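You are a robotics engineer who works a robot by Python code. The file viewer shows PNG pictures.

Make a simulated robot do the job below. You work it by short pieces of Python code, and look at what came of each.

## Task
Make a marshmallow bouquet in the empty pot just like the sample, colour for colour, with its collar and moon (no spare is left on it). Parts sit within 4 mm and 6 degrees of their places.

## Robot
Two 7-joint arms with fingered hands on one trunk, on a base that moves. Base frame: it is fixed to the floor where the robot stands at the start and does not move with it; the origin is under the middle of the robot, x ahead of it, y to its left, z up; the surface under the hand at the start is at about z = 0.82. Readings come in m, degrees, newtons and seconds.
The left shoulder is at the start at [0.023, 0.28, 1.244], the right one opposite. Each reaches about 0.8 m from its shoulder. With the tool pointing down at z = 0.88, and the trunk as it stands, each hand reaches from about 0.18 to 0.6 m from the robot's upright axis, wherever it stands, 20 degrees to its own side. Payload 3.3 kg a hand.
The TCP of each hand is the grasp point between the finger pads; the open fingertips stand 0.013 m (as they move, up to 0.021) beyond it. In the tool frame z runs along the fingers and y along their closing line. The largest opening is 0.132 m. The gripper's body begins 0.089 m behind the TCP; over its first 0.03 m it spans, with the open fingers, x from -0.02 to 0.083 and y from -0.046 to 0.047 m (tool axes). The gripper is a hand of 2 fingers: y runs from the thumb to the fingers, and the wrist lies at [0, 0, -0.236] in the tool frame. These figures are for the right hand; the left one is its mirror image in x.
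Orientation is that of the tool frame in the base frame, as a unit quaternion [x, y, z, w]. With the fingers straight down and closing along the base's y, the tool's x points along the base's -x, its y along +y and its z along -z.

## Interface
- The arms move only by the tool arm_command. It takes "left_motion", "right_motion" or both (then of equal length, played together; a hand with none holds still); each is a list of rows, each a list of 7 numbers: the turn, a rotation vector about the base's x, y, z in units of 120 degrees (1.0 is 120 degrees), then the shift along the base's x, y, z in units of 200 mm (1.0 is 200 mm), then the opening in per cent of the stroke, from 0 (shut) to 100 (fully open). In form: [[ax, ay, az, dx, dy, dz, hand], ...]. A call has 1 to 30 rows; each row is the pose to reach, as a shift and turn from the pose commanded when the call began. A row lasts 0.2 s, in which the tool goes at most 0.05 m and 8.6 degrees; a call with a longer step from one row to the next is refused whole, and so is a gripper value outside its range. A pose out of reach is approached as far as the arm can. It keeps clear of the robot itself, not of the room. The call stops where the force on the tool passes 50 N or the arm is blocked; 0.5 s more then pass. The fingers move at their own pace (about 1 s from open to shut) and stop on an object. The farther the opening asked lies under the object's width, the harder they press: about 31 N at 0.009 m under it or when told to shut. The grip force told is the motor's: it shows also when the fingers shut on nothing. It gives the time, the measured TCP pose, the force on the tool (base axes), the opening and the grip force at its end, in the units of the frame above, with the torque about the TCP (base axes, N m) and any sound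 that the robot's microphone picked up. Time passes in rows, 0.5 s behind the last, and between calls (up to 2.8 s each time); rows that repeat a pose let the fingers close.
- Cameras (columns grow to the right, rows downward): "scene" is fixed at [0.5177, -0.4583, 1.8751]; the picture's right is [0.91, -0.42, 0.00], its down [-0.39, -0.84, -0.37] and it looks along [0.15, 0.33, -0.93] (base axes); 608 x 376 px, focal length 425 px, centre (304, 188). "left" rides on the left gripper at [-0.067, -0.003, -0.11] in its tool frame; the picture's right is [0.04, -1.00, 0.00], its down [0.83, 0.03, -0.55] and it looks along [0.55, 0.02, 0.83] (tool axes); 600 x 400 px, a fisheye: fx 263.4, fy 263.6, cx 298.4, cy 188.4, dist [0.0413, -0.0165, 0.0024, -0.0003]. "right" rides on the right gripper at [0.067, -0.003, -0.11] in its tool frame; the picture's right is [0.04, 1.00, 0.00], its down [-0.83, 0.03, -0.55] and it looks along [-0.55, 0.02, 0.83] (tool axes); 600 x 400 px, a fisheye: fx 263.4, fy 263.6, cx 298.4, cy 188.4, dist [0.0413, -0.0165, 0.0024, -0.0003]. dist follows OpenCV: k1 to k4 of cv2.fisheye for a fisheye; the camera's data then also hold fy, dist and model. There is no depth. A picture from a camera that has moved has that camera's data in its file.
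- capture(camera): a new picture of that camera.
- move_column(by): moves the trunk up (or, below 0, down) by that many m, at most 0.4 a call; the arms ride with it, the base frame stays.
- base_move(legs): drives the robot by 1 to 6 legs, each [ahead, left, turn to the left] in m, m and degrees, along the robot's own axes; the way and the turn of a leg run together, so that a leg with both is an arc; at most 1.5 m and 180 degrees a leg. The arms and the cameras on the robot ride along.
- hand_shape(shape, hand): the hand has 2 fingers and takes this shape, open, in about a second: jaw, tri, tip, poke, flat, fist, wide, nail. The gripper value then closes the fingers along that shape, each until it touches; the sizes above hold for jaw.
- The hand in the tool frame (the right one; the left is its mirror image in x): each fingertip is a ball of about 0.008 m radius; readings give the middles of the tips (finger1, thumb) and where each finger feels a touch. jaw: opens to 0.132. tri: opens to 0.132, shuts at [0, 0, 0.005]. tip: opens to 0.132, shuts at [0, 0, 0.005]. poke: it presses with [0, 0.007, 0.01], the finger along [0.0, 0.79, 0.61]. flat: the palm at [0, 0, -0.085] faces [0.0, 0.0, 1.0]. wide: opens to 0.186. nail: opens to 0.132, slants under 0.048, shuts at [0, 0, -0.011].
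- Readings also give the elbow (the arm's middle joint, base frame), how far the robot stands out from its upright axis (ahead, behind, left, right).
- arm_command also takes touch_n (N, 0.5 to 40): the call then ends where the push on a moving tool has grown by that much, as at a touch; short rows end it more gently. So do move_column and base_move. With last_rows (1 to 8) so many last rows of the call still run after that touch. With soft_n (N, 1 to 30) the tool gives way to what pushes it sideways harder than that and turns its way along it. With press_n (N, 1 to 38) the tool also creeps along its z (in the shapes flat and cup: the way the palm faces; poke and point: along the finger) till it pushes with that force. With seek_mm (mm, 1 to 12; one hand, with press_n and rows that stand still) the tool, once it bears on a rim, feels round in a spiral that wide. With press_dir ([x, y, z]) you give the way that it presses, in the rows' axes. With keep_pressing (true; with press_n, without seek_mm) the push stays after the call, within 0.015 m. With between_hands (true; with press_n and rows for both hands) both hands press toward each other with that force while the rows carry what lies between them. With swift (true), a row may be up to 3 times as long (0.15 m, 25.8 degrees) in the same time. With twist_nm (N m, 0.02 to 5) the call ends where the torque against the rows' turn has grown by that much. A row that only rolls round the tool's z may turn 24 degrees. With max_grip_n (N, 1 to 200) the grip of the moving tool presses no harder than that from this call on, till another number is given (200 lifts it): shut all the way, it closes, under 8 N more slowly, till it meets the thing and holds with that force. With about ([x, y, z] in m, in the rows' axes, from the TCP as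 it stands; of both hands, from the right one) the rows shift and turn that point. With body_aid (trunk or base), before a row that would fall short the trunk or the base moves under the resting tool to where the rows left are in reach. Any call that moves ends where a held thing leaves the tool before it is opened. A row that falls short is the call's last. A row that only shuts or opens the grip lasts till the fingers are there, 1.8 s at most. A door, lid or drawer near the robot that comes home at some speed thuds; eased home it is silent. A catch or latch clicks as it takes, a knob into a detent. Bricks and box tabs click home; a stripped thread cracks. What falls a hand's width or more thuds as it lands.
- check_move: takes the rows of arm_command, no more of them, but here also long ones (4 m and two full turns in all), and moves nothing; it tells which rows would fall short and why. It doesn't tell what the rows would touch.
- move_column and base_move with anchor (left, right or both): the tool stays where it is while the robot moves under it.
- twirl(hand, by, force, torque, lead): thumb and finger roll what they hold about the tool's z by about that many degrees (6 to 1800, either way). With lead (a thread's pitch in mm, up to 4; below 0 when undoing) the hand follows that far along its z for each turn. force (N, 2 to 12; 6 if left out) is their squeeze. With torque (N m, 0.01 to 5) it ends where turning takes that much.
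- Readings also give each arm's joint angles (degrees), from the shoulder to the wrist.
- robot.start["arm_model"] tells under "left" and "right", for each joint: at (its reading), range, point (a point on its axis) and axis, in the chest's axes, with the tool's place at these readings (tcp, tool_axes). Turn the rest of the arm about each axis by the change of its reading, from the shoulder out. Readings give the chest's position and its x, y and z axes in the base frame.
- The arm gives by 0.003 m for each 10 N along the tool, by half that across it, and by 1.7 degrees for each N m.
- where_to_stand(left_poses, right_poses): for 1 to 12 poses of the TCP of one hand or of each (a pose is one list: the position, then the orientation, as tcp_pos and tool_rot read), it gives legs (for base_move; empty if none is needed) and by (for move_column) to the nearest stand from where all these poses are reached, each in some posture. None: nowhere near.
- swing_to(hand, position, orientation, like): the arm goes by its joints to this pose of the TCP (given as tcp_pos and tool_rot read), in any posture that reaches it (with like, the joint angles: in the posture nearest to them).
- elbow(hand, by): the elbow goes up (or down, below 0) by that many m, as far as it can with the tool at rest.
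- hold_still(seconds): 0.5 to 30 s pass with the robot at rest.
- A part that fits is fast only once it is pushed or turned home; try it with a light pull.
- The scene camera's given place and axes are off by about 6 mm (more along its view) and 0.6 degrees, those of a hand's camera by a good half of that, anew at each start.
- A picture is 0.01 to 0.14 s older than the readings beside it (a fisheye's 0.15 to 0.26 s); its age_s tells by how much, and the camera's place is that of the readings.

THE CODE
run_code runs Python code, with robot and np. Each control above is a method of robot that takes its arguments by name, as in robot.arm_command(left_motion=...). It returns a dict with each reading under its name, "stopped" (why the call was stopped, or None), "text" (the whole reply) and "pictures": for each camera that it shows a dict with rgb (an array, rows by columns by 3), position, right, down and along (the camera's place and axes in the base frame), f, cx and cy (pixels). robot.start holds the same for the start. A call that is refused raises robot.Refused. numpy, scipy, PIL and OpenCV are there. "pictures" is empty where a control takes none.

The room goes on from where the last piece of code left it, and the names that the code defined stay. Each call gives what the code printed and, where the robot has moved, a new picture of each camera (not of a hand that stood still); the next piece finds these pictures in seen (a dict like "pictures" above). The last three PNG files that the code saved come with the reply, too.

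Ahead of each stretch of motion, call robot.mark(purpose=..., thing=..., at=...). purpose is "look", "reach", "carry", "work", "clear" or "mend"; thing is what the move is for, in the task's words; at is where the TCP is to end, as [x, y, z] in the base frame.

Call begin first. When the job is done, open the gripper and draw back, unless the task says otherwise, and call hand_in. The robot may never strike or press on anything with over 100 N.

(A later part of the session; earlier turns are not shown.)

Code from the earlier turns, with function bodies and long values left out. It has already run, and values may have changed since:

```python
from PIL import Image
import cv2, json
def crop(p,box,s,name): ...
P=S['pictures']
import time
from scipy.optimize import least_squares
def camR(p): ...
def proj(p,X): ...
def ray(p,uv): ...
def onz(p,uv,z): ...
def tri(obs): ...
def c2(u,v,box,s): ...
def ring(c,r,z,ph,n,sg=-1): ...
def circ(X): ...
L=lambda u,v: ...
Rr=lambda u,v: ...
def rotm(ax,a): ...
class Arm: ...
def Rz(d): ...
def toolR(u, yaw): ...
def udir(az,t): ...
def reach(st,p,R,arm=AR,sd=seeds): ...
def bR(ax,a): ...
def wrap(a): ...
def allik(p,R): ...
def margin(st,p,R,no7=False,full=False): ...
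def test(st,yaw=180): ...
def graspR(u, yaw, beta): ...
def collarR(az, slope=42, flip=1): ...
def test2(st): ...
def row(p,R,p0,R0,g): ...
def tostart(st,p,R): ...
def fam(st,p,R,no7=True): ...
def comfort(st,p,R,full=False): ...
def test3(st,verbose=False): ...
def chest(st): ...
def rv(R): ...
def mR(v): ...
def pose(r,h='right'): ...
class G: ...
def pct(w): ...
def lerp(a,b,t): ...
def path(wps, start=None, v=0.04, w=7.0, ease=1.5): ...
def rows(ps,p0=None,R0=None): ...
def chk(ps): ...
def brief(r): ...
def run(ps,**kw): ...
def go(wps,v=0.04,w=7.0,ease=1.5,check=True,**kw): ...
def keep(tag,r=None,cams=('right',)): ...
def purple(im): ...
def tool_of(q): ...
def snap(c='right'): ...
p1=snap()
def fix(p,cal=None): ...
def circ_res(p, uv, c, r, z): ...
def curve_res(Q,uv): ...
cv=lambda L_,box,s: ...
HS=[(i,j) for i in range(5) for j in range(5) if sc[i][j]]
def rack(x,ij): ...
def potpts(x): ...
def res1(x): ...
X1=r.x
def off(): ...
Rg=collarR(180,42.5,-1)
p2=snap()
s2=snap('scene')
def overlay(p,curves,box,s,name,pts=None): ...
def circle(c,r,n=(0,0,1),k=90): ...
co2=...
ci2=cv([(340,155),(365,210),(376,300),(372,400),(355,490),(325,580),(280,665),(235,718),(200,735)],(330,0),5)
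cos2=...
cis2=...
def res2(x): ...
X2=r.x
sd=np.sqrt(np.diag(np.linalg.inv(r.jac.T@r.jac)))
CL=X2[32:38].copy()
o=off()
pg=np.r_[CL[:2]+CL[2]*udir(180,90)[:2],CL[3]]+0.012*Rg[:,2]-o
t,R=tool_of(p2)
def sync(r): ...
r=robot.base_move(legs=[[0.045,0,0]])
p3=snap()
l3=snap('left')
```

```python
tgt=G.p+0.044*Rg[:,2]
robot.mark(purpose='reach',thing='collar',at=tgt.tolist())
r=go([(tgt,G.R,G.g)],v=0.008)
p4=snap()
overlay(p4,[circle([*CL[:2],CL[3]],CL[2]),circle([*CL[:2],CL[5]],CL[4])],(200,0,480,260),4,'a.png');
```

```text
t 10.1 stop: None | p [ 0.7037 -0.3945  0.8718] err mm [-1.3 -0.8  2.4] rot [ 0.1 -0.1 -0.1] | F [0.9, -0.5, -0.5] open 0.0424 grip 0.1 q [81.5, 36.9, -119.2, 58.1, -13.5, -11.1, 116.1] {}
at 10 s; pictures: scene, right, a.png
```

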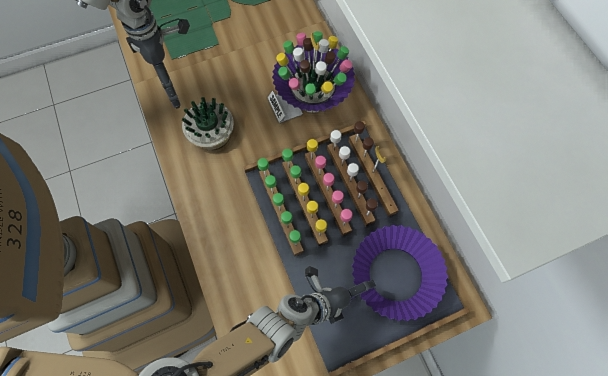

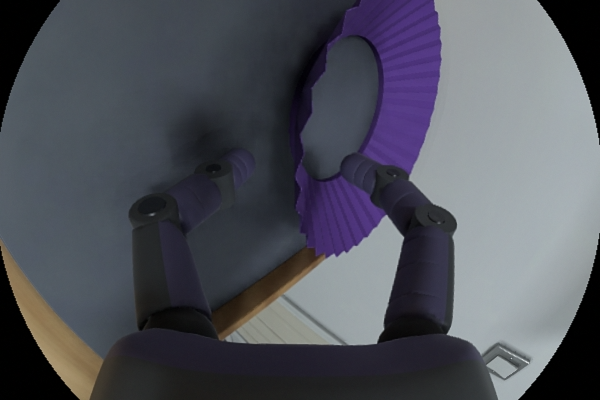

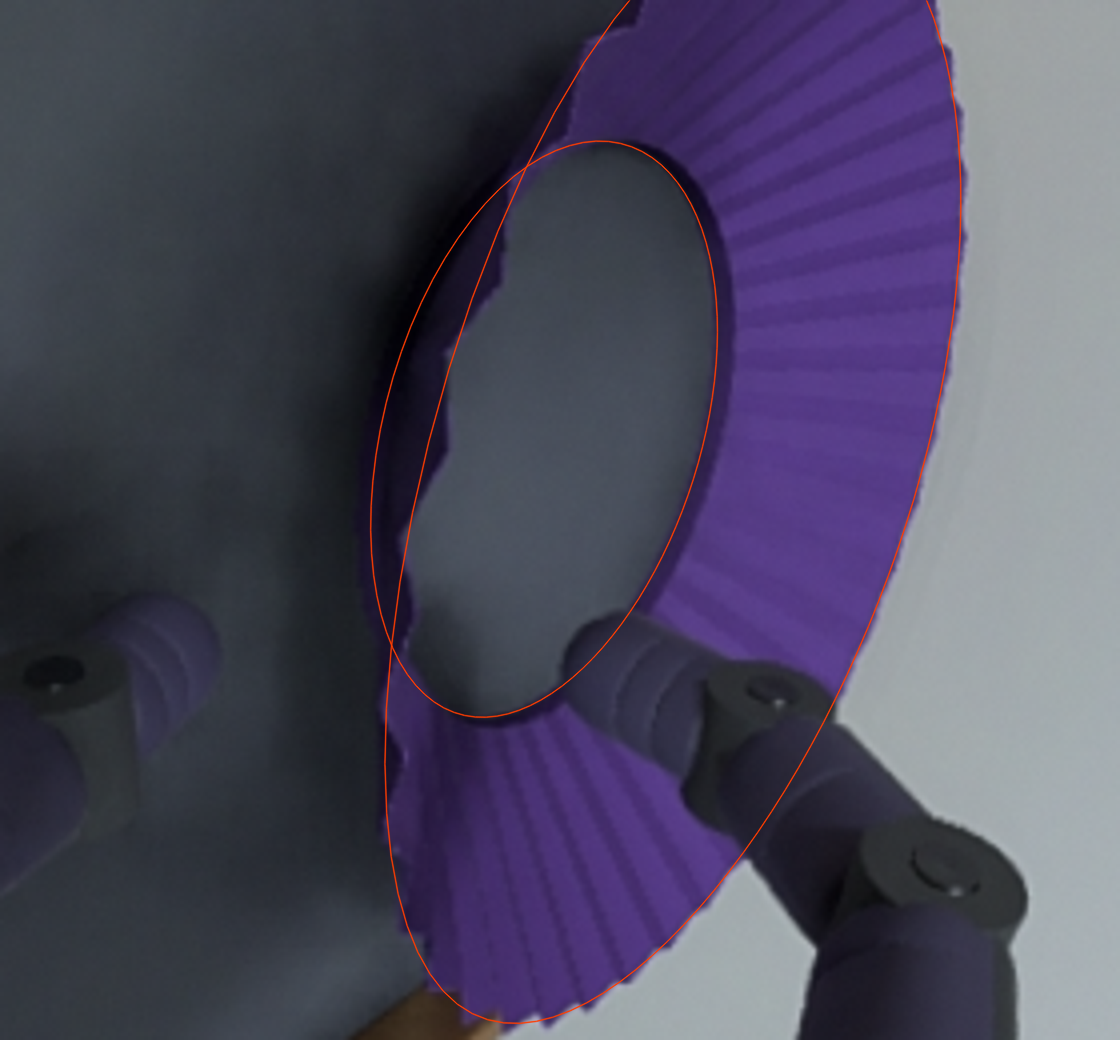

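```python
r=run([(G.p,G.R,g) for g in (20,10,4,0)],max_grip_n=20)
print({k:v for k,v in r.items() if 'right_' in k and ('tip' in k or 'touch' in k or 'feel' in k)})
p5=snap()
overlay(p5,[circle([*CL[:2],CL[3]],CL[2]),circle([*CL[:2],CL[5]],CL[4])],(200,0,480,260),4,'a.png');
```

```text
t 13.0 stop: None | p [ 0.7033 -0.3949  0.8714] err mm [-1.7 -1.2  2. ] rot [ 0.1 -0.1 -0.1] | F [0.1, 0.2, 0.8] open 0.0047 grip 19.8 q [81.5, 37.0, -119.2, 58.1, -13.5, -11.2, 116.1] {}
{'right_fingertips': [[0.0002, 0.0039, 0.0031], [-0.0001, -0.0077, 0.0026]], 'right_touch': [[-0.0004, 0.0, 0.0031], [-0.0001, -0.0019, 0.0027]]}
at 13 s; pictures: scene, right, a.png
```

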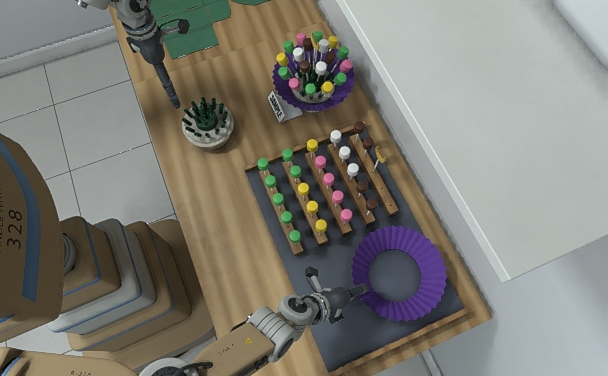

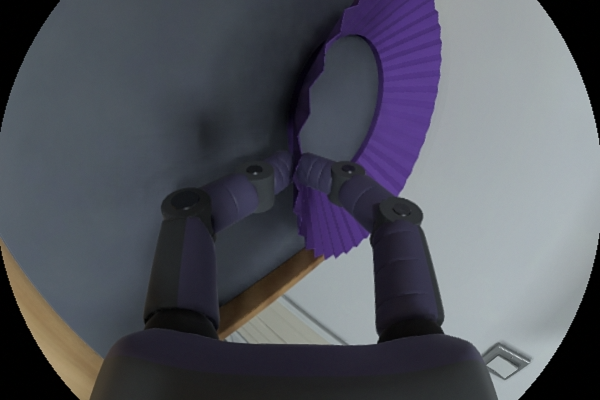

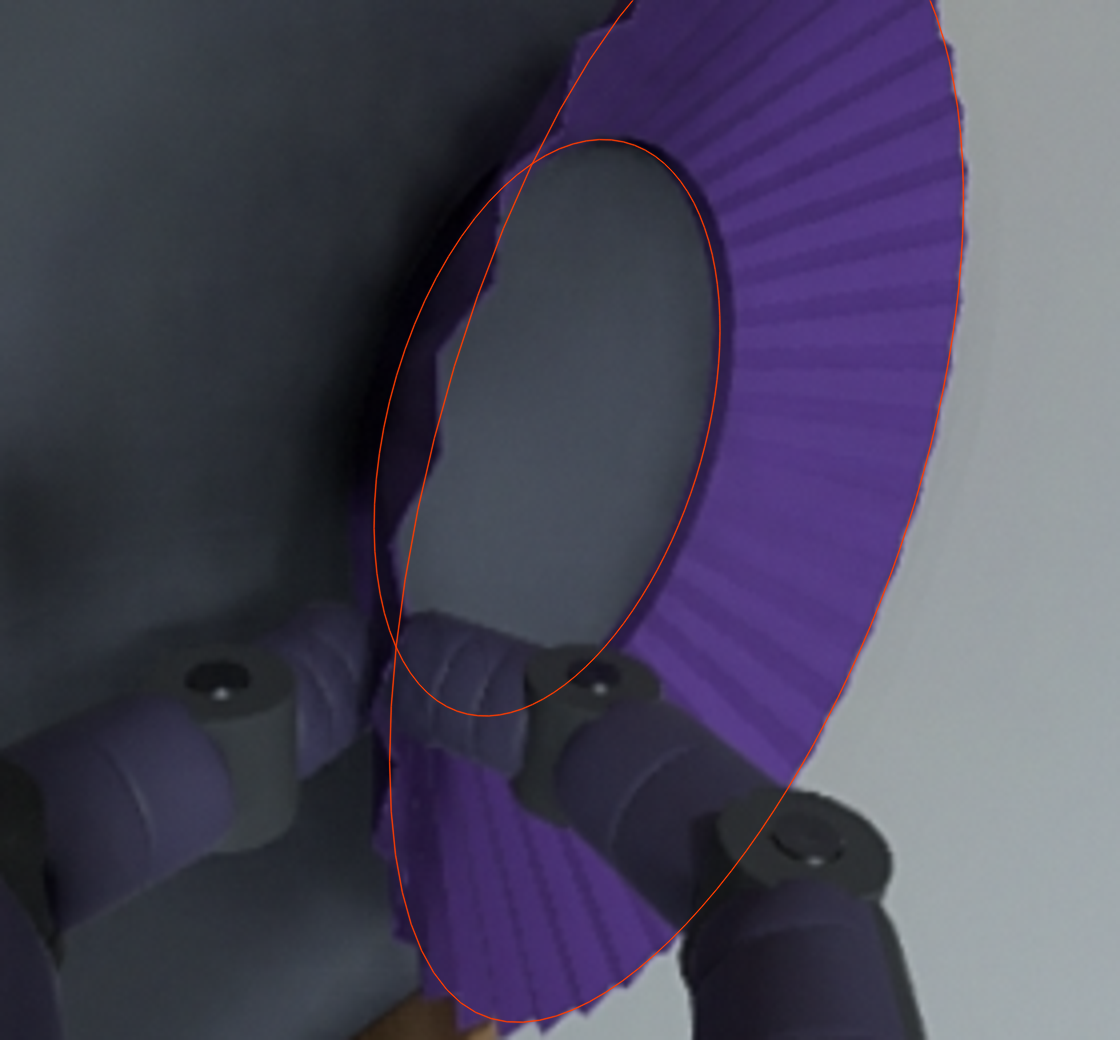

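```python
def toolray(p,uv):
    t,R=tool_of(p); q=fix(p); return R.T@(q['position']-t),ray(q,uv)@R
def onx(p,uv,x):
    o,d=toolray(p,uv); return o+d*((x-o[0])/d[:,0])[:,None]
for x in (0.009,0.011):
    print(onx(p1,[(230.6,167.6),(373.5,170)],x-0.001),onx(p1,[(165.5,202.5),(420.5,213.5)],x+0.001))
print(onx(p1,[(177,335),(412,335),(141,315),(145,230),(449,320),(440,240)],0.0))
l3o=cv([(750,57),(267,80),(192,235),(210,400),(305,528),(453,597),(613,590),(753,510),(836,370),(836,203)],(220,0),6); l3o_k=[10,1,2,3,4,5,6,7,8,9]
l3i=cv([(473,143),(355,267),(412,420),(572,453),(686,337),(638,180)],(220,0),6); l3c=cv([(527,303)],(220,0),6)
def res3(x):
    cal=dict(right=x[0:6],left=x[6:12],scene=x[12:18]); O,I,C=potpts(x[24:32]); l=fix(l3,cal); l['position']=l['position']+x[40:43]
    return np.r_[res2(x[:40]),(proj(l,O[l3o_k])-l3o).ravel()/0.4,(proj(l,I)-l3i).ravel()/0.4,(proj(l,C)-l3c).ravel()/0.4,x[40:43]/0.001]
r=least_squares(res3,np.r_[X2,0,0,0],x_scale=np.r_[np.full(23,1e-3),1,1e-3,1e-3,1,np.full(16,1e-3)]); X3=r.x
sd=np.sqrt(np.diag(np.linalg.inv(r.jac.T@r.jac))); print(np.std(r.fun))
for n,sl in (('right',slice(0,6)),('left',slice(6,12)),('scene',slice(12,18)),('rack',slice(18,24)),('pot',slice(24,32)),('collar',slice(32,43))): print(n,X3[sl],sd[sl])
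CAL=dict(right=X3[0:6],left=X3[6:12],scene=X3[12:18])
O,I,C=potpts(X3[24:32])
overlay(P['right'],[],(420,130,530,240),8,'a.png',pts=np.r_[O,I,[C]]); overlay(s2,[],(165,80,255,170),8,'b.png',pts=np.r_[O,I,[C]]);
```

```text
[[ 0.008  -0.0299 -0.0141]
 [ 0.008   0.0345 -0.0113]] [[ 0.01   -0.048  -0.0438]
 [ 0.01    0.0442 -0.0449]]
[[ 0.01   -0.0289 -0.0176]
 [ 0.01    0.0332 -0.0148]] [[ 0.012  -0.0463 -0.0464]
 [ 0.012   0.0426 -0.0474]]
[[ 0.     -0.0311 -0.0872]
 [ 0.      0.0313 -0.0856]
 [ 0.     -0.0438 -0.0833]
 [ 0.     -0.0578 -0.0488]
 [ 0.      0.0446 -0.0825]
 [ 0.      0.0551 -0.0487]]
0.6394525850720684
right [ 0.0009  0.0037 -0.002  -0.0102  0.0009 -0.0029] [0.0005 0.0005 0.001  0.002  0.0017 0.0023]
left [ 0.0064 -0.0044  0.0025  0.0015  0.0025  0.005 ] [0.002  0.0019 0.0017 0.0037 0.0037 0.0039]
scene [ 0.0045  0.0054 -0.0075  0.0032  0.0061 -0.0036] [0.0035 0.0037 0.0029 0.0035 0.0035 0.0027]
rack [ 0.6127 -0.2271  0.9281  0.0658  0.05   -1.5871] [0.0014 0.0007 0.0016 0.0003 0.0002 0.1613]
pot [ 0.5355  0.1741 15.6917  0.0562  0.9081  0.0263  0.9307  0.9357] [0.0016 0.002  0.2383 0.0004 0.0023 0.0002 0.0022 0.0035]
collar [ 0.7454 -0.4096  0.1112  0.8784  0.0639  0.8307  0.8076 -0.3943 -0.0017  0.0009 -0.0002] [0.0017 0.001  0.0006 0.0011 0.0004 0.0013 0.0022 0.001  0.0003 0.0002 0.0008]
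at 13 s; pictures: a.png, b.png
```

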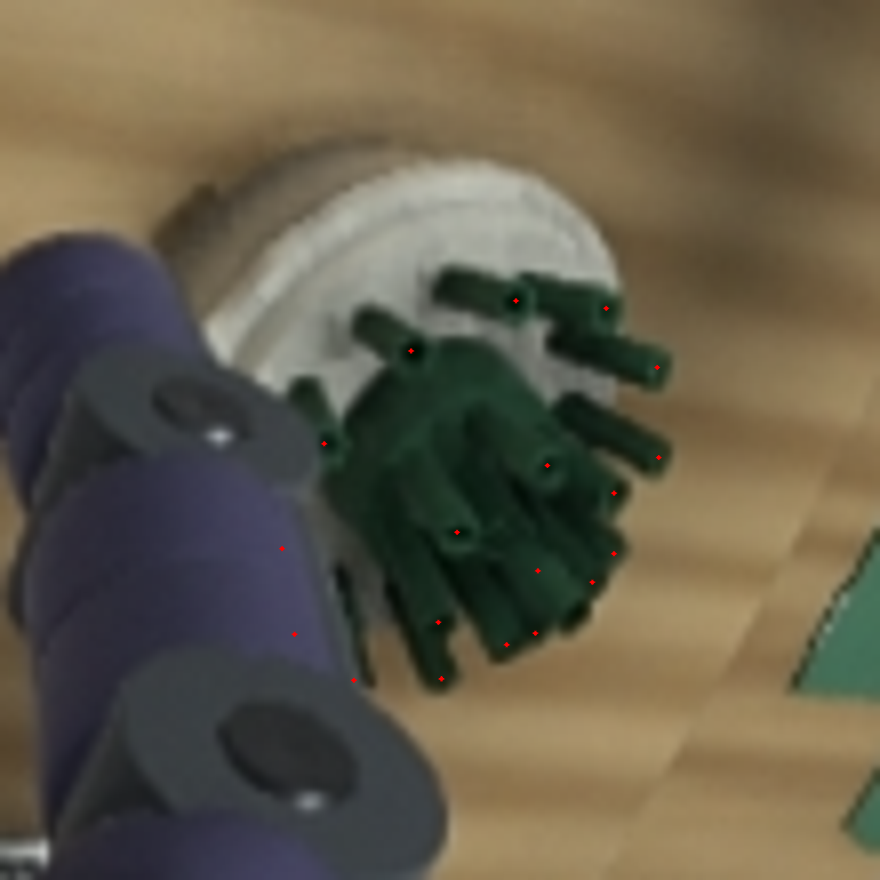

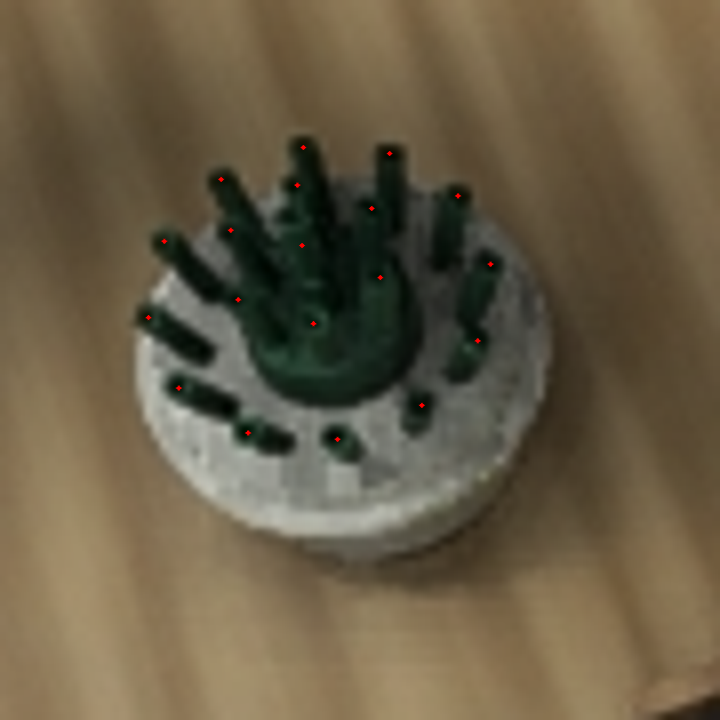

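```python
RKX=X3[18:24].copy(); PT=X3[24:32].copy(); PT[7]=0.954
HR,HH=0.013,0.013; LH=0.066; TO,TI=24.5,12.
def socket(kind,k):
    if kind=='o': az=PT[2]+30*k; return np.r_[PT[:2]+PT[3]*udir(az,90)[:2],PT[4]],udir(az,TO)
    if kind=='i': az=PT[2]+60*k; return np.r_[PT[:2]+PT[5]*udir(az,90)[:2],PT[6]],udir(az,TI)
    return np.r_[PT[:2],PT[7]],np.array([0,0,1.])
OC=dict(zip(range(12),'YGPGYGPGYGPG')); IC=dict(zip(range(6),'WBWBWB'))
SL={}
for i,rw in enumerate(['GGGGG','YYYGG','PPPPY','BBWWW','--MBB']):
    for j,ch in enumerate(rw):
        if ch in 'GYPBW': SL[(i,j)]=ch
def handballs(w):
    e=w/2+0.008; B=[]
    for s in (1,-1):
        J=np.array([[0,s*e,0.005,0.008],[0,s*(0.031+(e-0.02)*0.85),-0.015,0.011],[0,s*(0.045+(e-0.02)*0.6),-0.046,0.014],[0,s*0.032,-0.1,0.014]])
        for a,b,n in ((0,1,5),(1,2,5),(2,3,4)): B+=[J[a]+(J[b]-J[a])*t for t in np.arange(n)/n]
    B+=[[0.067,0,-0.115,0.025],[0,0,-0.115,0.03],[0,0.025,-0.115,0.028],[0,-0.025,-0.115,0.028]]
    return np.array(B)
def cyl_d(X,c,u,r,h):
    d=X-c; a=d@u; rad=np.linalg.norm(d-np.outer(a,u),axis=1); q=np.c_[rad-r,np.abs(a)-h]
    return np.linalg.norm(np.maximum(q,0),axis=1)+np.minimum(q.max(1),0)
def clear(p,R,w,obs):
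    B=handballs(w); X=p+B[:,:3]@R.T
    return min([(cyl_d(X,*o)-B[:,3]).min() for o in obs]+[0.05])
def obstacles(slots,placed,skip=None):
    o=[(rack(RKX,[s])[0],np.array([0,0,1.]),HR,HH) for s in slots if s!=skip]
    if 'moon' not in placed: o.append((rack(RKX,[(4,2)])[0]+[0,0,0.027],udir(RKX[5],90),0.023,0.004))
    for s in placed:
        if s!='moon': t,u=socket(*s); o.append((t+LH*u,u,HR,HH))
    return o
GH=0.002  # tips this far above the head's middle
def tcp_for(c,u,R): return c+GH*u-0.005*R[:,2]
UPV=np.array([0,0,1.])
YW=np.arange(110,320,10); BS=(0,10,20,30,38)
def pick_tab(st,s,slots,placed,bs=BS):
    c=rack(RKX,[s])[0]; ob=[o for o in obstacles(slots,placed,s) if np.linalg.norm(o[0]-c)<0.2]; T={}
    for b in bs:
        for y in YW:
            R=graspR(UPV,y,b); p=tcp_for(c,UPV,R); cl=clear(p,R,0.038,ob)
            if cl>0.003: T[b,y]=(min(comfort(st,p,R),comfort(st,p+[0,0,0.09],R)),cl)
    return T
def place_tab(st,s,placed,bs=BS):
    t,u=socket(*s); c=t+LH*u; ob=obstacles([],placed); T={}
    for b in bs:
        for y in YW:
            R=graspR(u,y,b); p=tcp_for(c,u,R); cl=min(clear(p+d*u,R,0.034,ob) for d in (0,0.01))
            if cl>0.002: T[b,y]=(min(comfort(st,p,R),comfort(st,p+0.05*u,R)),cl)
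    return T
def best(Tp,Tq):
    o=[(min(a[0],22)+min(b[0],22)+2*min(a[0],b[0],14)+1500*min(a[1],0.007)+2000*min(b[1],0.006)-0.06*abs(ka[1]-kb[1])-0.12*ka[0],ka[0],int(ka[1]),int(kb[1]),round(a[0]),round(b[0]),round(a[1]*1e3,1),round(b[1]*1e3,1)) for ka,a in Tp.items() for kb,b in Tq.items() if ka[0]==kb[0]]
    return max(o) if o else None
SEQ=[(('o',4),(2,4)),(('o',3),(1,4)),(('o',2),(2,3)),(('o',1),(1,3)),(('o',0),(1,2)),(('o',11),(0,4)),(('o',10),(2,2)),(('o',9),(0,3)),(('o',5),(0,2)),(('o',6),(2,1)),(('o',7),(0,1)),(('o',8),(1,1)),
     (('i',1),(4,4)),(('i',0),(3,4)),(('i',2),(3,3)),(('i',5),(4,3)),(('i',3),(3,1)),(('i',4),(3,2))]
def plan_all(st,seq=SEQ):
    slots=set(SL); placed=[]
    for s,k in seq:
        assert SL[k]==(OC if s[0]=='o' else IC)[s[1]]
        print(s,k,SL[k],np.round(best(pick_tab(st,k,slots,placed),place_tab(st,s,placed)),1).tolist()); slots.discard(k); placed.append(s)
t0=time.time()
for st in [(0.045,0.0,50,0.14),(0.045,-0.02,55,0.15)]: print(st); plan_all(st); print(time.time()-t0)
```

```text
(0.045, 0.0, 50, 0.14)
('o', 4) (2, 4) Y [90.9, 30.0, 270.0, 270.0, 24.0, 24.0, 7.1, 50.0]
('o', 3) (1, 4) G [87.1, 38.0, 270.0, 240.0, 22.0, 21.0, 8.7, 7.5]
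('o', 2) (2, 3) P [71.0, 38.0, 260.0, 210.0, 21.0, 13.0, 5.0, 7.5]
('o', 1) (1, 3) G [78.6, 38.0, 290.0, 270.0, 18.0, 18.0, 14.2, 4.8]
('o', 0) (1, 2) Y [85.0, 30.0, 300.0, 250.0, 20.0, 27.0, 6.7, 8.7]
('o', 11) (0, 4) G [90.1, 10.0, 230.0, 230.0, 22.0, 19.0, 13.7, 13.0]
('o', 10) (2, 2) P [92.7, 10.0, 260.0, 260.0, 21.0, 34.0, 9.1, 21.0]
('o', 9) (0, 3) G [87.5, 0.0, 260.0, 260.0, 15.0, 26.0, 32.3, 7.2]
('o', 5) (0, 2) G [66.8, 30.0, 310.0, 290.0, 10.0, 26.0, 5.0, 9.3]
('o', 6) (2, 1) P [85.4, 10.0, 280.0, 310.0, 20.0, 18.0, 7.4, 13.6]
('o', 7) (0, 1) G [54.3, 30.0, 310.0, 310.0, 7.0, 16.0, 5.0, 26.1]
('o', 8) (1, 1) Y [79.3, 20.0, 310.0, 310.0, 15.0, 26.0, 8.4, 3.1]
('i', 1) (4, 4) B [-254.9, 20.0, 300.0, 300.0, -99.0, 23.0, 14.6, 13.0]
('i', 0) (3, 4) W [89.1, 30.0, 240.0, 270.0, 22.0, 38.0, 13.0, 7.6]
('i', 2) (3, 3) W [89.9, 30.0, 240.0, 240.0, 23.0, 21.0, 13.0, 7.3]
('i', 5) (4, 3) B [-252.5, 0.0, 300.0, 300.0, -99.0, 26.0, 17.2, 7.8]
('i', 3) (3, 1) B [84.3, 20.0, 230.0, 300.0, 18.0, 27.0, 10.4, 7.2]
('i', 4) (3, 2) W [84.8, 20.0, 170.0, 170.0, 26.0, 16.0, 41.2, 5.1]
22.451451539993286
(0.045, -0.02, 55, 0.15)
('o', 4) (2, 4) Y [90.1, 20.0, 270.0, 280.0, 22.0, 21.0, 7.1, 50.0]
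('o', 3) (1, 4) G [83.2, 30.0, 300.0, 250.0, 21.0, 21.0, 11.0, 4.7]
('o', 2) (2, 3) P [73.6, 38.0, 270.0, 210.0, 19.0, 14.0, 7.3, 7.5]
('o', 1) (1, 3) G [82.9, 38.0, 300.0, 270.0, 19.0, 22.0, 7.6, 4.8]
('o', 0) (1, 2) Y [82.4, 30.0, 310.0, 260.0, 20.0, 25.0, 5.0, 13.0]
('o', 11) (0, 4) G [89.1, 10.0, 220.0, 220.0, 18.0, 25.0, 7.8, 8.7]
('o', 10) (2, 2) P [91.8, 10.0, 290.0, 290.0, 20.0, 32.0, 9.8, 8.2]
('o', 9) (0, 3) G [87.5, 0.0, 260.0, 260.0, 15.0, 22.0, 32.3, 7.2]
('o', 5) (0, 2) G [52.5, 10.0, 140.0, 290.0, 8.0, 18.0, 11.0, 9.3]
('o', 6) (2, 1) P [84.7, 10.0, 300.0, 310.0, 18.0, 18.0, 14.0, 13.6]
('o', 7) (0, 1) G [44.3, 10.0, 110.0, 110.0, 3.0, 14.0, 14.4, 24.5]
('o', 8) (1, 1) Y [59.1, 30.0, 310.0, 120.0, 16.0, 14.0, 5.0, 4.8]
('i', 1) (4, 4) B [46.1, 38.0, 160.0, 230.0, 5.0, 24.0, 4.3, 16.0]
('i', 0) (3, 4) W [89.7, 20.0, 230.0, 270.0, 23.0, 31.0, 10.4, 7.5]
('i', 2) (3, 3) W [89.0, 20.0, 240.0, 240.0, 21.0, 20.0, 13.0, 7.2]
('i', 5) (4, 3) B [49.3, 38.0, 150.0, 210.0, 5.0, 21.0, 7.5, 7.6]
('i', 3) (3, 1) B [84.3, 10.0, 220.0, 260.0, 15.0, 22.0, 7.8, 9.2]
('i', 4) (3, 2) W [88.0, 10.0, 190.0, 180.0, 18.0, 21.0, 37.4, 6.4]
41.73443961143494
at 13 s; pictures: none, as the robot has not moved
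```

```python
SEQ=[(('o',4),(2,4)),(('o',3),(1,4)),(('o',2),(2,3)),(('o',1),(1,3)),(('o',5),(0,4)),(('o',6),(2,2)),(('o',7),(0,3)),(('o',0),(1,2)),(('o',8),(1,1)),(('o',11),(0,2)),(('o',9),(0,1)),(('o',10),(2,1)),
     (('i',0),(3,4)),(('i',2),(3,3)),(('i',1),(3,1)),(('i',4),(3,2)),(('i',3),(3,0))]
for st in [(0.045,0.02,45,0.13),(0.045,0.0,47,0.13),(0.045,0.04,44,0.16)]: print(st); plan_all(st,SEQ)
```

```text
(0.045, 0.02, 45, 0.13)
('o', 4) (2, 4) Y [89.1, 20.0, 250.0, 280.0, 31.0, 21.0, 6.9, 50.0]
('o', 3) (1, 4) G [86.7, 38.0, 270.0, 240.0, 22.0, 21.0, 8.7, 7.5]
('o', 2) (2, 3) P [65.4, 38.0, 260.0, 210.0, 22.0, 10.0, 5.0, 7.5]
('o', 1) (1, 3) G [73.0, 38.0, 290.0, 270.0, 22.0, 12.0, 14.2, 4.8]
('o', 5) (0, 4) G [92.1, 20.0, 290.0, 290.0, 22.0, 22.0, 20.8, 9.3]
('o', 6) (2, 2) P [86.5, 10.0, 260.0, 310.0, 22.0, 18.0, 7.1, 13.6]
('o', 7) (0, 3) G [84.5, 38.0, 300.0, 310.0, 17.0, 24.0, 7.6, 26.1]
('o', 0) (1, 2) Y [86.4, 30.0, 290.0, 250.0, 20.0, 22.0, 17.3, 8.7]
('o', 8) (1, 1) Y [86.6, 20.0, 300.0, 300.0, 16.0, 26.0, 10.6, 16.2]
('o', 11) (0, 2) G [81.9, 20.0, 310.0, 260.0, 15.0, 25.0, 8.4, 25.5]
('o', 9) (0, 1) G [78.4, 30.0, 310.0, 310.0, 14.0, 30.0, 5.0, 7.7]
('o', 10) (2, 1) P [92.3, 10.0, 250.0, 250.0, 21.0, 36.0, 12.9, 11.8]
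('i', 0) (3, 4) W [90.8, 30.0, 230.0, 230.0, 26.0, 31.0, 6.9, 14.1]
('i', 2) (3, 3) W [90.2, 30.0, 230.0, 240.0, 26.0, 22.0, 6.9, 7.3]
('i', 1) (3, 1) B [74.3, 30.0, 230.0, 190.0, 21.0, 14.0, 6.9, 4.3]
('i', 4) (3, 2) W [89.6, 20.0, 190.0, 190.0, 28.0, 19.0, 35.5, 7.9]
('i', 3) (3, 0) B [83.7, 20.0, 160.0, 300.0, 24.0, 29.0, 34.1, 7.2]
(0.045, 0.0, 47, 0.13)
('o', 4) (2, 4) Y [90.9, 30.0, 270.0, 270.0, 23.0, 24.0, 7.1, 50.0]
('o', 3) (1, 4) G [87.0, 38.0, 270.0, 240.0, 22.0, 21.0, 8.7, 7.5]
('o', 2) (2, 3) P [67.6, 38.0, 260.0, 210.0, 21.0, 11.0, 5.0, 7.5]
('o', 1) (1, 3) G [68.8, 38.0, 290.0, 270.0, 22.0, 11.0, 14.2, 4.8]
('o', 5) (0, 4) G [91.7, 20.0, 290.0, 290.0, 22.0, 22.0, 20.8, 9.3]
('o', 6) (2, 2) P [88.3, 10.0, 260.0, 300.0, 22.0, 20.0, 7.1, 17.9]
('o', 7) (0, 3) G [83.2, 38.0, 300.0, 310.0, 16.0, 24.0, 7.6, 26.1]
('o', 0) (1, 2) Y [86.1, 38.0, 290.0, 260.0, 20.0, 29.0, 14.2, 13.0]
('o', 8) (1, 1) Y [86.6, 20.0, 300.0, 300.0, 16.0, 26.0, 10.6, 16.2]
('o', 11) (0, 2) G [79.6, 20.0, 310.0, 260.0, 13.0, 26.0, 8.4, 25.5]
('o', 9) (0, 1) G [71.5, 30.0, 310.0, 310.0, 11.0, 30.0, 5.0, 7.7]
('o', 10) (2, 1) P [91.4, 10.0, 260.0, 260.0, 20.0, 36.0, 9.1, 6.5]
('i', 0) (3, 4) W [90.8, 30.0, 230.0, 230.0, 28.0, 31.0, 6.9, 14.1]
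('i', 2) (3, 3) W [90.2, 30.0, 230.0, 240.0, 25.0, 22.0, 6.9, 7.3]
('i', 1) (3, 1) B [70.7, 30.0, 230.0, 190.0, 20.0, 13.0, 6.9, 4.3]
('i', 4) (3, 2) W [89.6, 20.0, 190.0, 190.0, 27.0, 20.0, 35.5, 7.9]
('i', 3) (3, 0) B [83.7, 20.0, 160.0, 300.0, 22.0, 30.0, 34.1, 7.2]
(0.045, 0.04, 44, 0.16)
('o', 4) (2, 4) Y [89.5, 20.0, 250.0, 290.0, 27.0, 22.0, 6.9, 50.0]
('o', 3) (1, 4) G [88.1, 38.0, 270.0, 240.0, 24.0, 22.0, 8.7, 7.5]
('o', 2) (2, 3) P [72.4, 38.0, 160.0, 210.0, 21.0, 14.0, 4.3, 7.5]
('o', 1) (1, 3) G [73.9, 38.0, 280.0, 270.0, 22.0, 12.0, 14.0, 4.8]
('o', 5) (0, 4) G [92.1, 20.0, 290.0, 290.0, 23.0, 22.0, 20.8, 9.3]
('o', 6) (2, 2) P [86.3, 10.0, 240.0, 310.0, 24.0, 19.0, 12.5, 13.6]
('o', 7) (0, 3) G [88.4, 38.0, 300.0, 300.0, 20.0, 24.0, 7.6, 28.4]
('o', 0) (1, 2) Y [85.9, 38.0, 270.0, 260.0, 19.0, 27.0, 8.7, 13.0]
('o', 8) (1, 1) Y [90.7, 10.0, 300.0, 300.0, 19.0, 24.0, 14.0, 16.2]
('o', 11) (0, 2) G [84.1, 38.0, 300.0, 270.0, 18.0, 29.0, 7.6, 28.9]
('o', 9) (0, 1) G [85.0, 38.0, 300.0, 310.0, 18.0, 32.0, 7.6, 7.7]
('o', 10) (2, 1) P [93.3, 10.0, 240.0, 240.0, 23.0, 38.0, 18.0, 17.2]
('i', 0) (3, 4) W [83.9, 30.0, 230.0, 230.0, 15.0, 33.0, 6.9, 14.1]
('i', 2) (3, 3) W [85.5, 30.0, 150.0, 240.0, 24.0, 22.0, 8.3, 7.3]
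('i', 1) (3, 1) B [66.5, 30.0, 130.0, 190.0, 16.0, 14.0, 5.0, 4.3]
('i', 4) (3, 2) W [89.0, 20.0, 190.0, 190.0, 21.0, 20.0, 35.5, 7.9]
('i', 3) (3, 0) B [85.0, 30.0, 210.0, 300.0, 22.0, 30.0, 20.2, 7.3]
at 13 s; pictures: none, as the robot has not moved
```

```python
q=fix(P['right'])
for z in (0,0.1,0.3,0.6,0.78): print(z,onz(q,[(221,50),(300,53),(350,57),(420,70)],z)[:,:2].round(3).tolist(),onz(q,[(200,58),(300,60),(350,64),(449,85)],z)[:,:2].round(3).tolist())
print('edge',onz(q,[(100,72),(300,64),(400,76),(500,100)],0.825))
for z in (0.15,0.22): 
    B=np.r_[onz(q,[(284,0),(287,10),(292,16),(300,20),(390,25),(400,24),(407,20),(411,12)],z),onz(fix(P['scene']),[(170,226),(180,240),(212,325),(208,335),(203,343),(195,350)],z)]; print(z,np.hypot(B[:,0],B[:,1]).round(3))
# collar in the tool frame
t5,R5=pose(G.last); cc=np.r_[X3[38:40],X3[37]]+[-0.002,0,0]; COLT=R5.T@(cc-t5); print(COLT)
stA=(0.04,0.04,46,0.15)
for ap in (226,240,260,280):
    Rp=collarR(ap,42.5,-1); pp=np.r_[PT[:2],0.882]-Rp@COLT
    print(ap,pp,comfort(stA,pp,Rp,True),comfort(stA,pp+[0,0,0.1],Rp,True))
```

```text
0 [[0.398, -0.536], [0.413, -0.169], [0.415, 0.062], [0.43, 0.421]] [[0.431, -0.642], [0.445, -0.168], [0.448, 0.065], [0.479, 0.604]]
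0.1 [[0.391, -0.508], [0.404, -0.17], [0.406, 0.043], [0.42, 0.373]] [[0.421, -0.606], [0.434, -0.169], [0.436, 0.046], [0.465, 0.542]]
0.3 [[0.376, -0.451], [0.387, -0.172], [0.388, 0.004], [0.4, 0.278]] [[0.401, -0.532], [0.412, -0.171], [0.414, 0.007], [0.437, 0.417]]
0.6 [[0.353, -0.367], [0.361, -0.175], [0.362, -0.054], [0.37, 0.134]] [[0.371, -0.422], [0.378, -0.174], [0.379, -0.052], [0.396, 0.23]]
0.78 [[0.34, -0.316], [0.345, -0.176], [0.346, -0.088], [0.352, 0.048]] [[0.352, -0.356], [0.358, -0.176], [0.359, -0.087], [0.371, 0.118]]
edge [[ 0.3502 -0.5523  0.825 ]
 [ 0.3594 -0.1758  0.825 ]
 [ 0.3636 -0.0079  0.825 ]
 [ 0.3704  0.2203  0.825 ]]
0.15 [0.305 0.321 0.325 0.318 0.308 0.327 0.332 0.321 0.327 0.295 0.336 0.336 0.333 0.322]
0.22 [0.306 0.323 0.327 0.321 0.298 0.313 0.316 0.302 0.317 0.292 0.35  0.35  0.347 0.336]
[0.0004 0.0392 0.1029]
226 [0.4647 0.1002 0.9226] (np.float64(-107.28394278562652), array([ 179, -130, -114,  115,  -45,  -45,  -38])) (np.float64(-104.0243322300076), array([ 179, -127, -117,  138,  -62,  -59,  -15]))
240 [0.4847 0.0853 0.9226] (np.float64(-65.52279480372067), array([ 152,  161, -179,  115,  -18,  -34,   20])) (np.float64(-47.30975287832385), array([ 153,  142, -180,  136,  -27,  -48,   49]))
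260 [0.5181 0.0732 0.9226] (np.float64(28.722541215963247), array([  1,  66, -51, 104,  -2,  -8,  50])) (np.float64(12.124848716351323), array([  5,  83, -50, 124,  -4, -15,  64]))
280 [0.5537 0.0734 0.9226] (np.float64(39.0), array([  6,  55, -24,  81, -45,  12,  25])) (np.float64(26.965168641681487), array([  0,  68, -14, 101, -46,  10,  43]))
at 13 s; pictures: none, as the robot has not moved
```

```python
Rp=collarR(243,42.5,-1); pp=np.r_[PT[:2],0.882]-Rp@COLT
print(comfort((0.045,0,0,0.15),pp,Rp,True),comfort((0.045,0,0,0.15),pp+[0,0,0.1],Rp,True))
robot.mark(purpose='carry',thing='collar',at=pp.tolist())
r=robot.move_column(by=0.15); sync(r); print(r['chest position'],r['right_touch'])
p6=snap(); s6=snap('scene')
def collar_curves(t,R,Rref=R5):
    c=t+R@COLT; n=R@Rref.T@UPV
    return [circle(c,0.0639,n),circle(c+0.0477*n,0.1112,n)]
overlay(p6,collar_curves(*tool_of(p6)),(200,0,480,280),4,'a.png');
```

```text
(np.float64(28.415063504877192), array([ 50,   5, -87,  62, -20, -13,  55])) (np.float64(34.52935787605212), array([ 63,  12, -88,  83, -30, -22,  73]))
t 15.3 stop: None | p [ 0.7043 -0.3945  1.0195] err mm [0. 0. 0.] rot [0. 0. 0.] | F [-0.8, 0.4, -0.1] open 0.0046 grip 20.0 q [54.7, 36.3, -56.0, 53.7, -28.1, -23.3, 71.8] {}
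[0.0511, -0.002, 1.3912] [[0.0007, 0.0001, 0.0028], [-0.0004, -0.0022, 0.0023]]
at 15 s; pictures: scene, right, left, a.png
```

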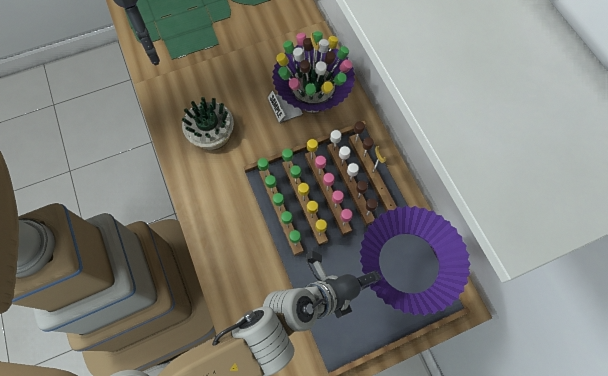

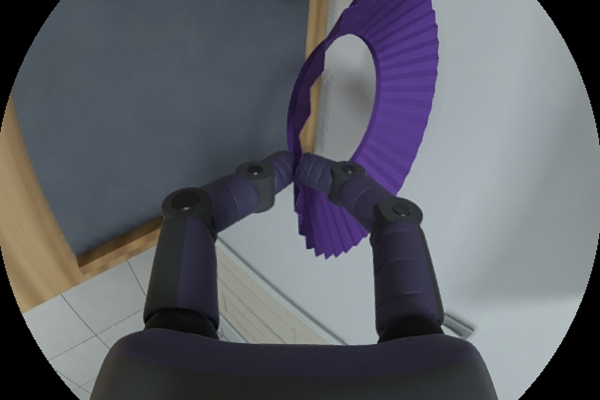

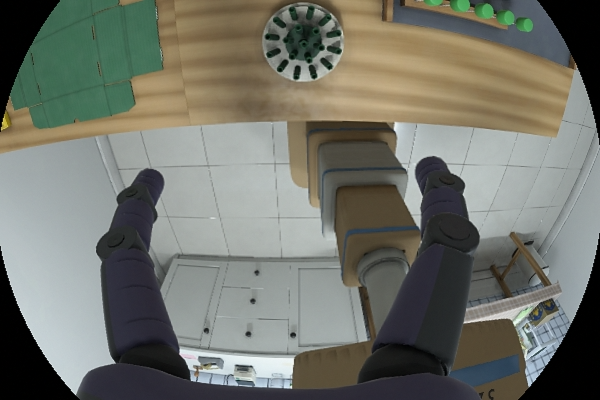

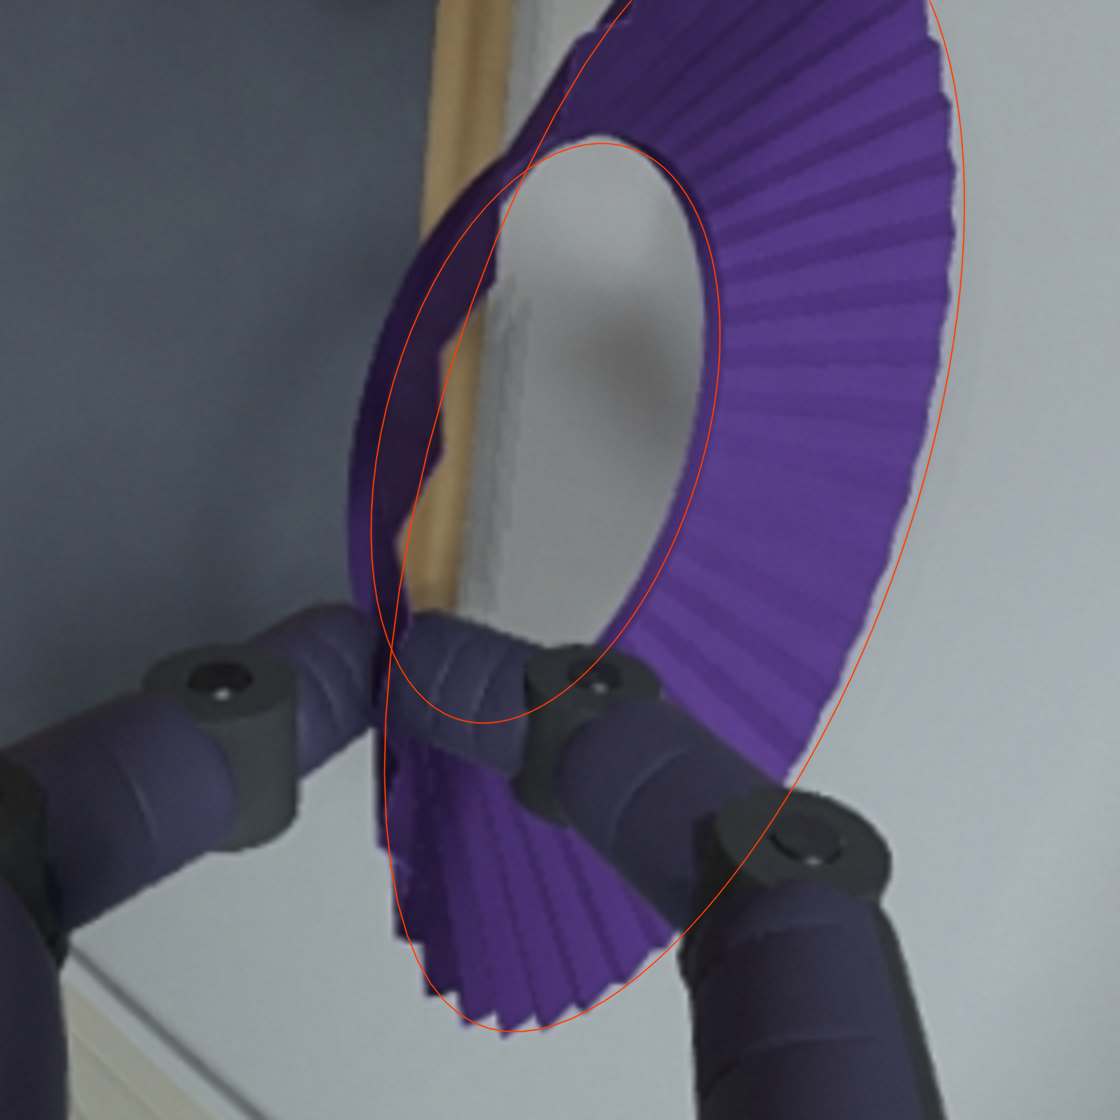

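```python
DR=rotm([1,0,0],np.radians(1.5)); print(COLT,DR@COLT)
COLT=DR@COLT; Rref=R5@DR.T
Rp=Rz(63)@Rref; print(np.degrees(rv(Rp@collarR(243,42.5,-1).T)))
pa=np.r_[PT[:2],0.972]-Rp@COLT
Rm=Rz(28)@Rref; pm=np.array([0.66,-0.16,0.985])-Rm@COLT
r=go([(pm,Rm,0,0.15),(pa,Rp,0)],v=0.035,w=5,ease=2.5)
p7=snap(); s7=snap('scene'); l7=snap('left')
cur=collar_curves(*tool_of(p7),Rref); O,I,C=potpts(PT)
overlay(p7,cur,(130,0,480,280),3.4,'a.png',pts=np.r_[O,I,[C]]); overlay(l7,cur,(210,0,400,140),6,'b.png',pts=np.r_[O,I,[C]]); overlay(s7,cur,(130,40,270,180),6,'c.png',pts=np.r_[O,I,[C]]);
```

```text
[0.0004 0.0392 0.1029] [0.0004 0.0365 0.1039]
[ 1.3022 -0.6154  0.1062]
t 20.1 stop: None | p [0.4877 0.0823 1.0131] err mm [-1.9 -0.4  0.4] rot [ 0.3 -0.1  0.1] | F [0.7, 0.0, -0.8] open 0.0045 grip 20.2 q [48.8, 11.0, -70.4, 81.9, -35.0, -26.6, 56.9] {}
at 20 s; pictures: scene, right, a.png, b.png, c.png
```

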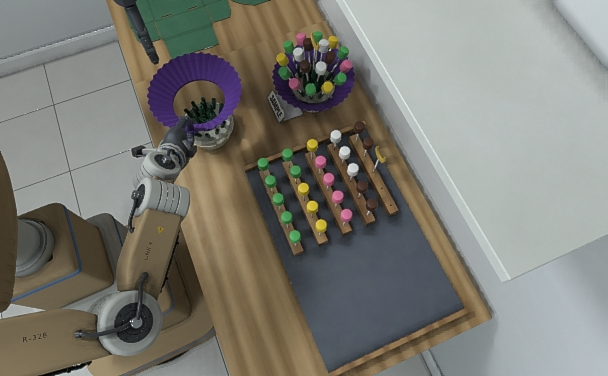

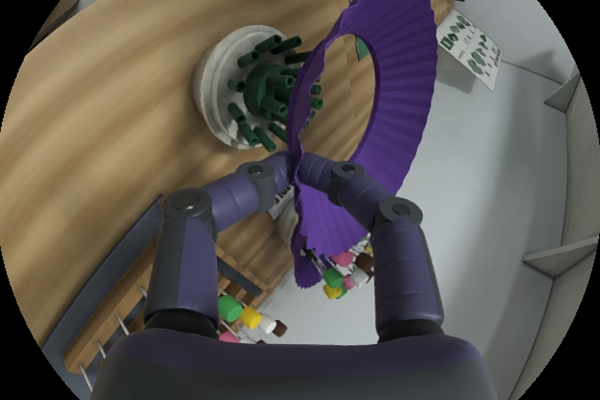

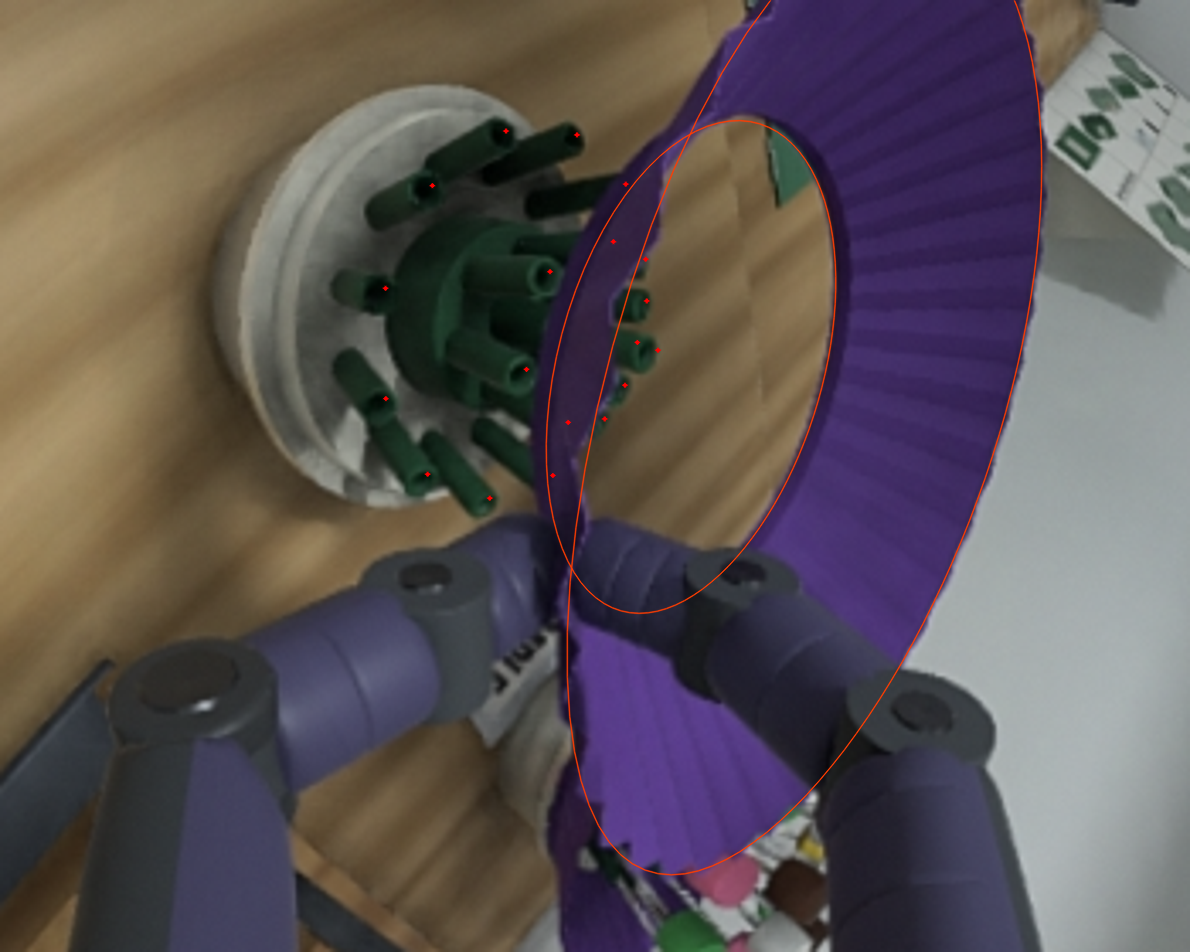

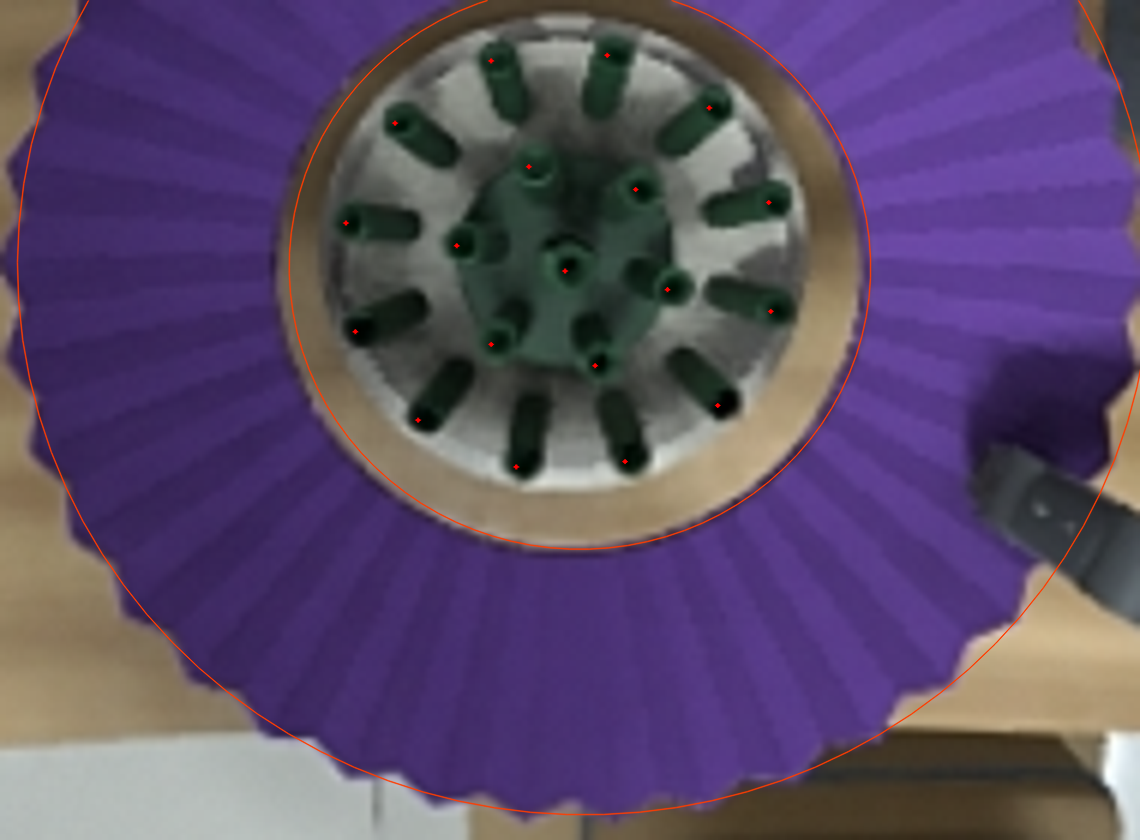

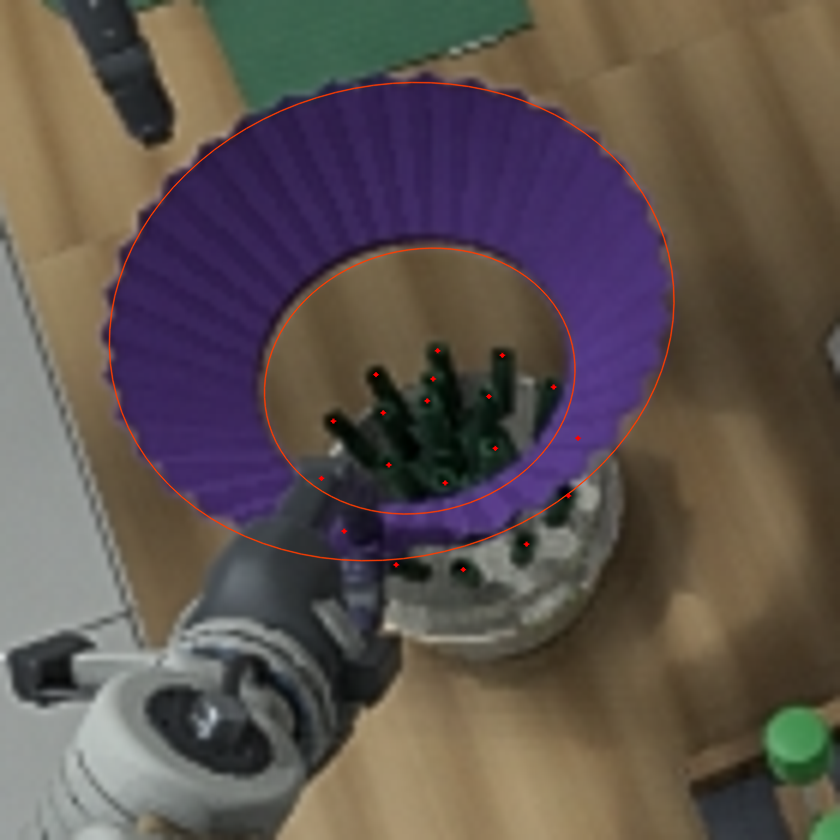

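```python
crop(p7,(185,15,335,160),7,'a.png'); crop(l7,(245,0,365,100),9,'b.png')
```

```text
at 20 s; pictures: a.png, b.png
```

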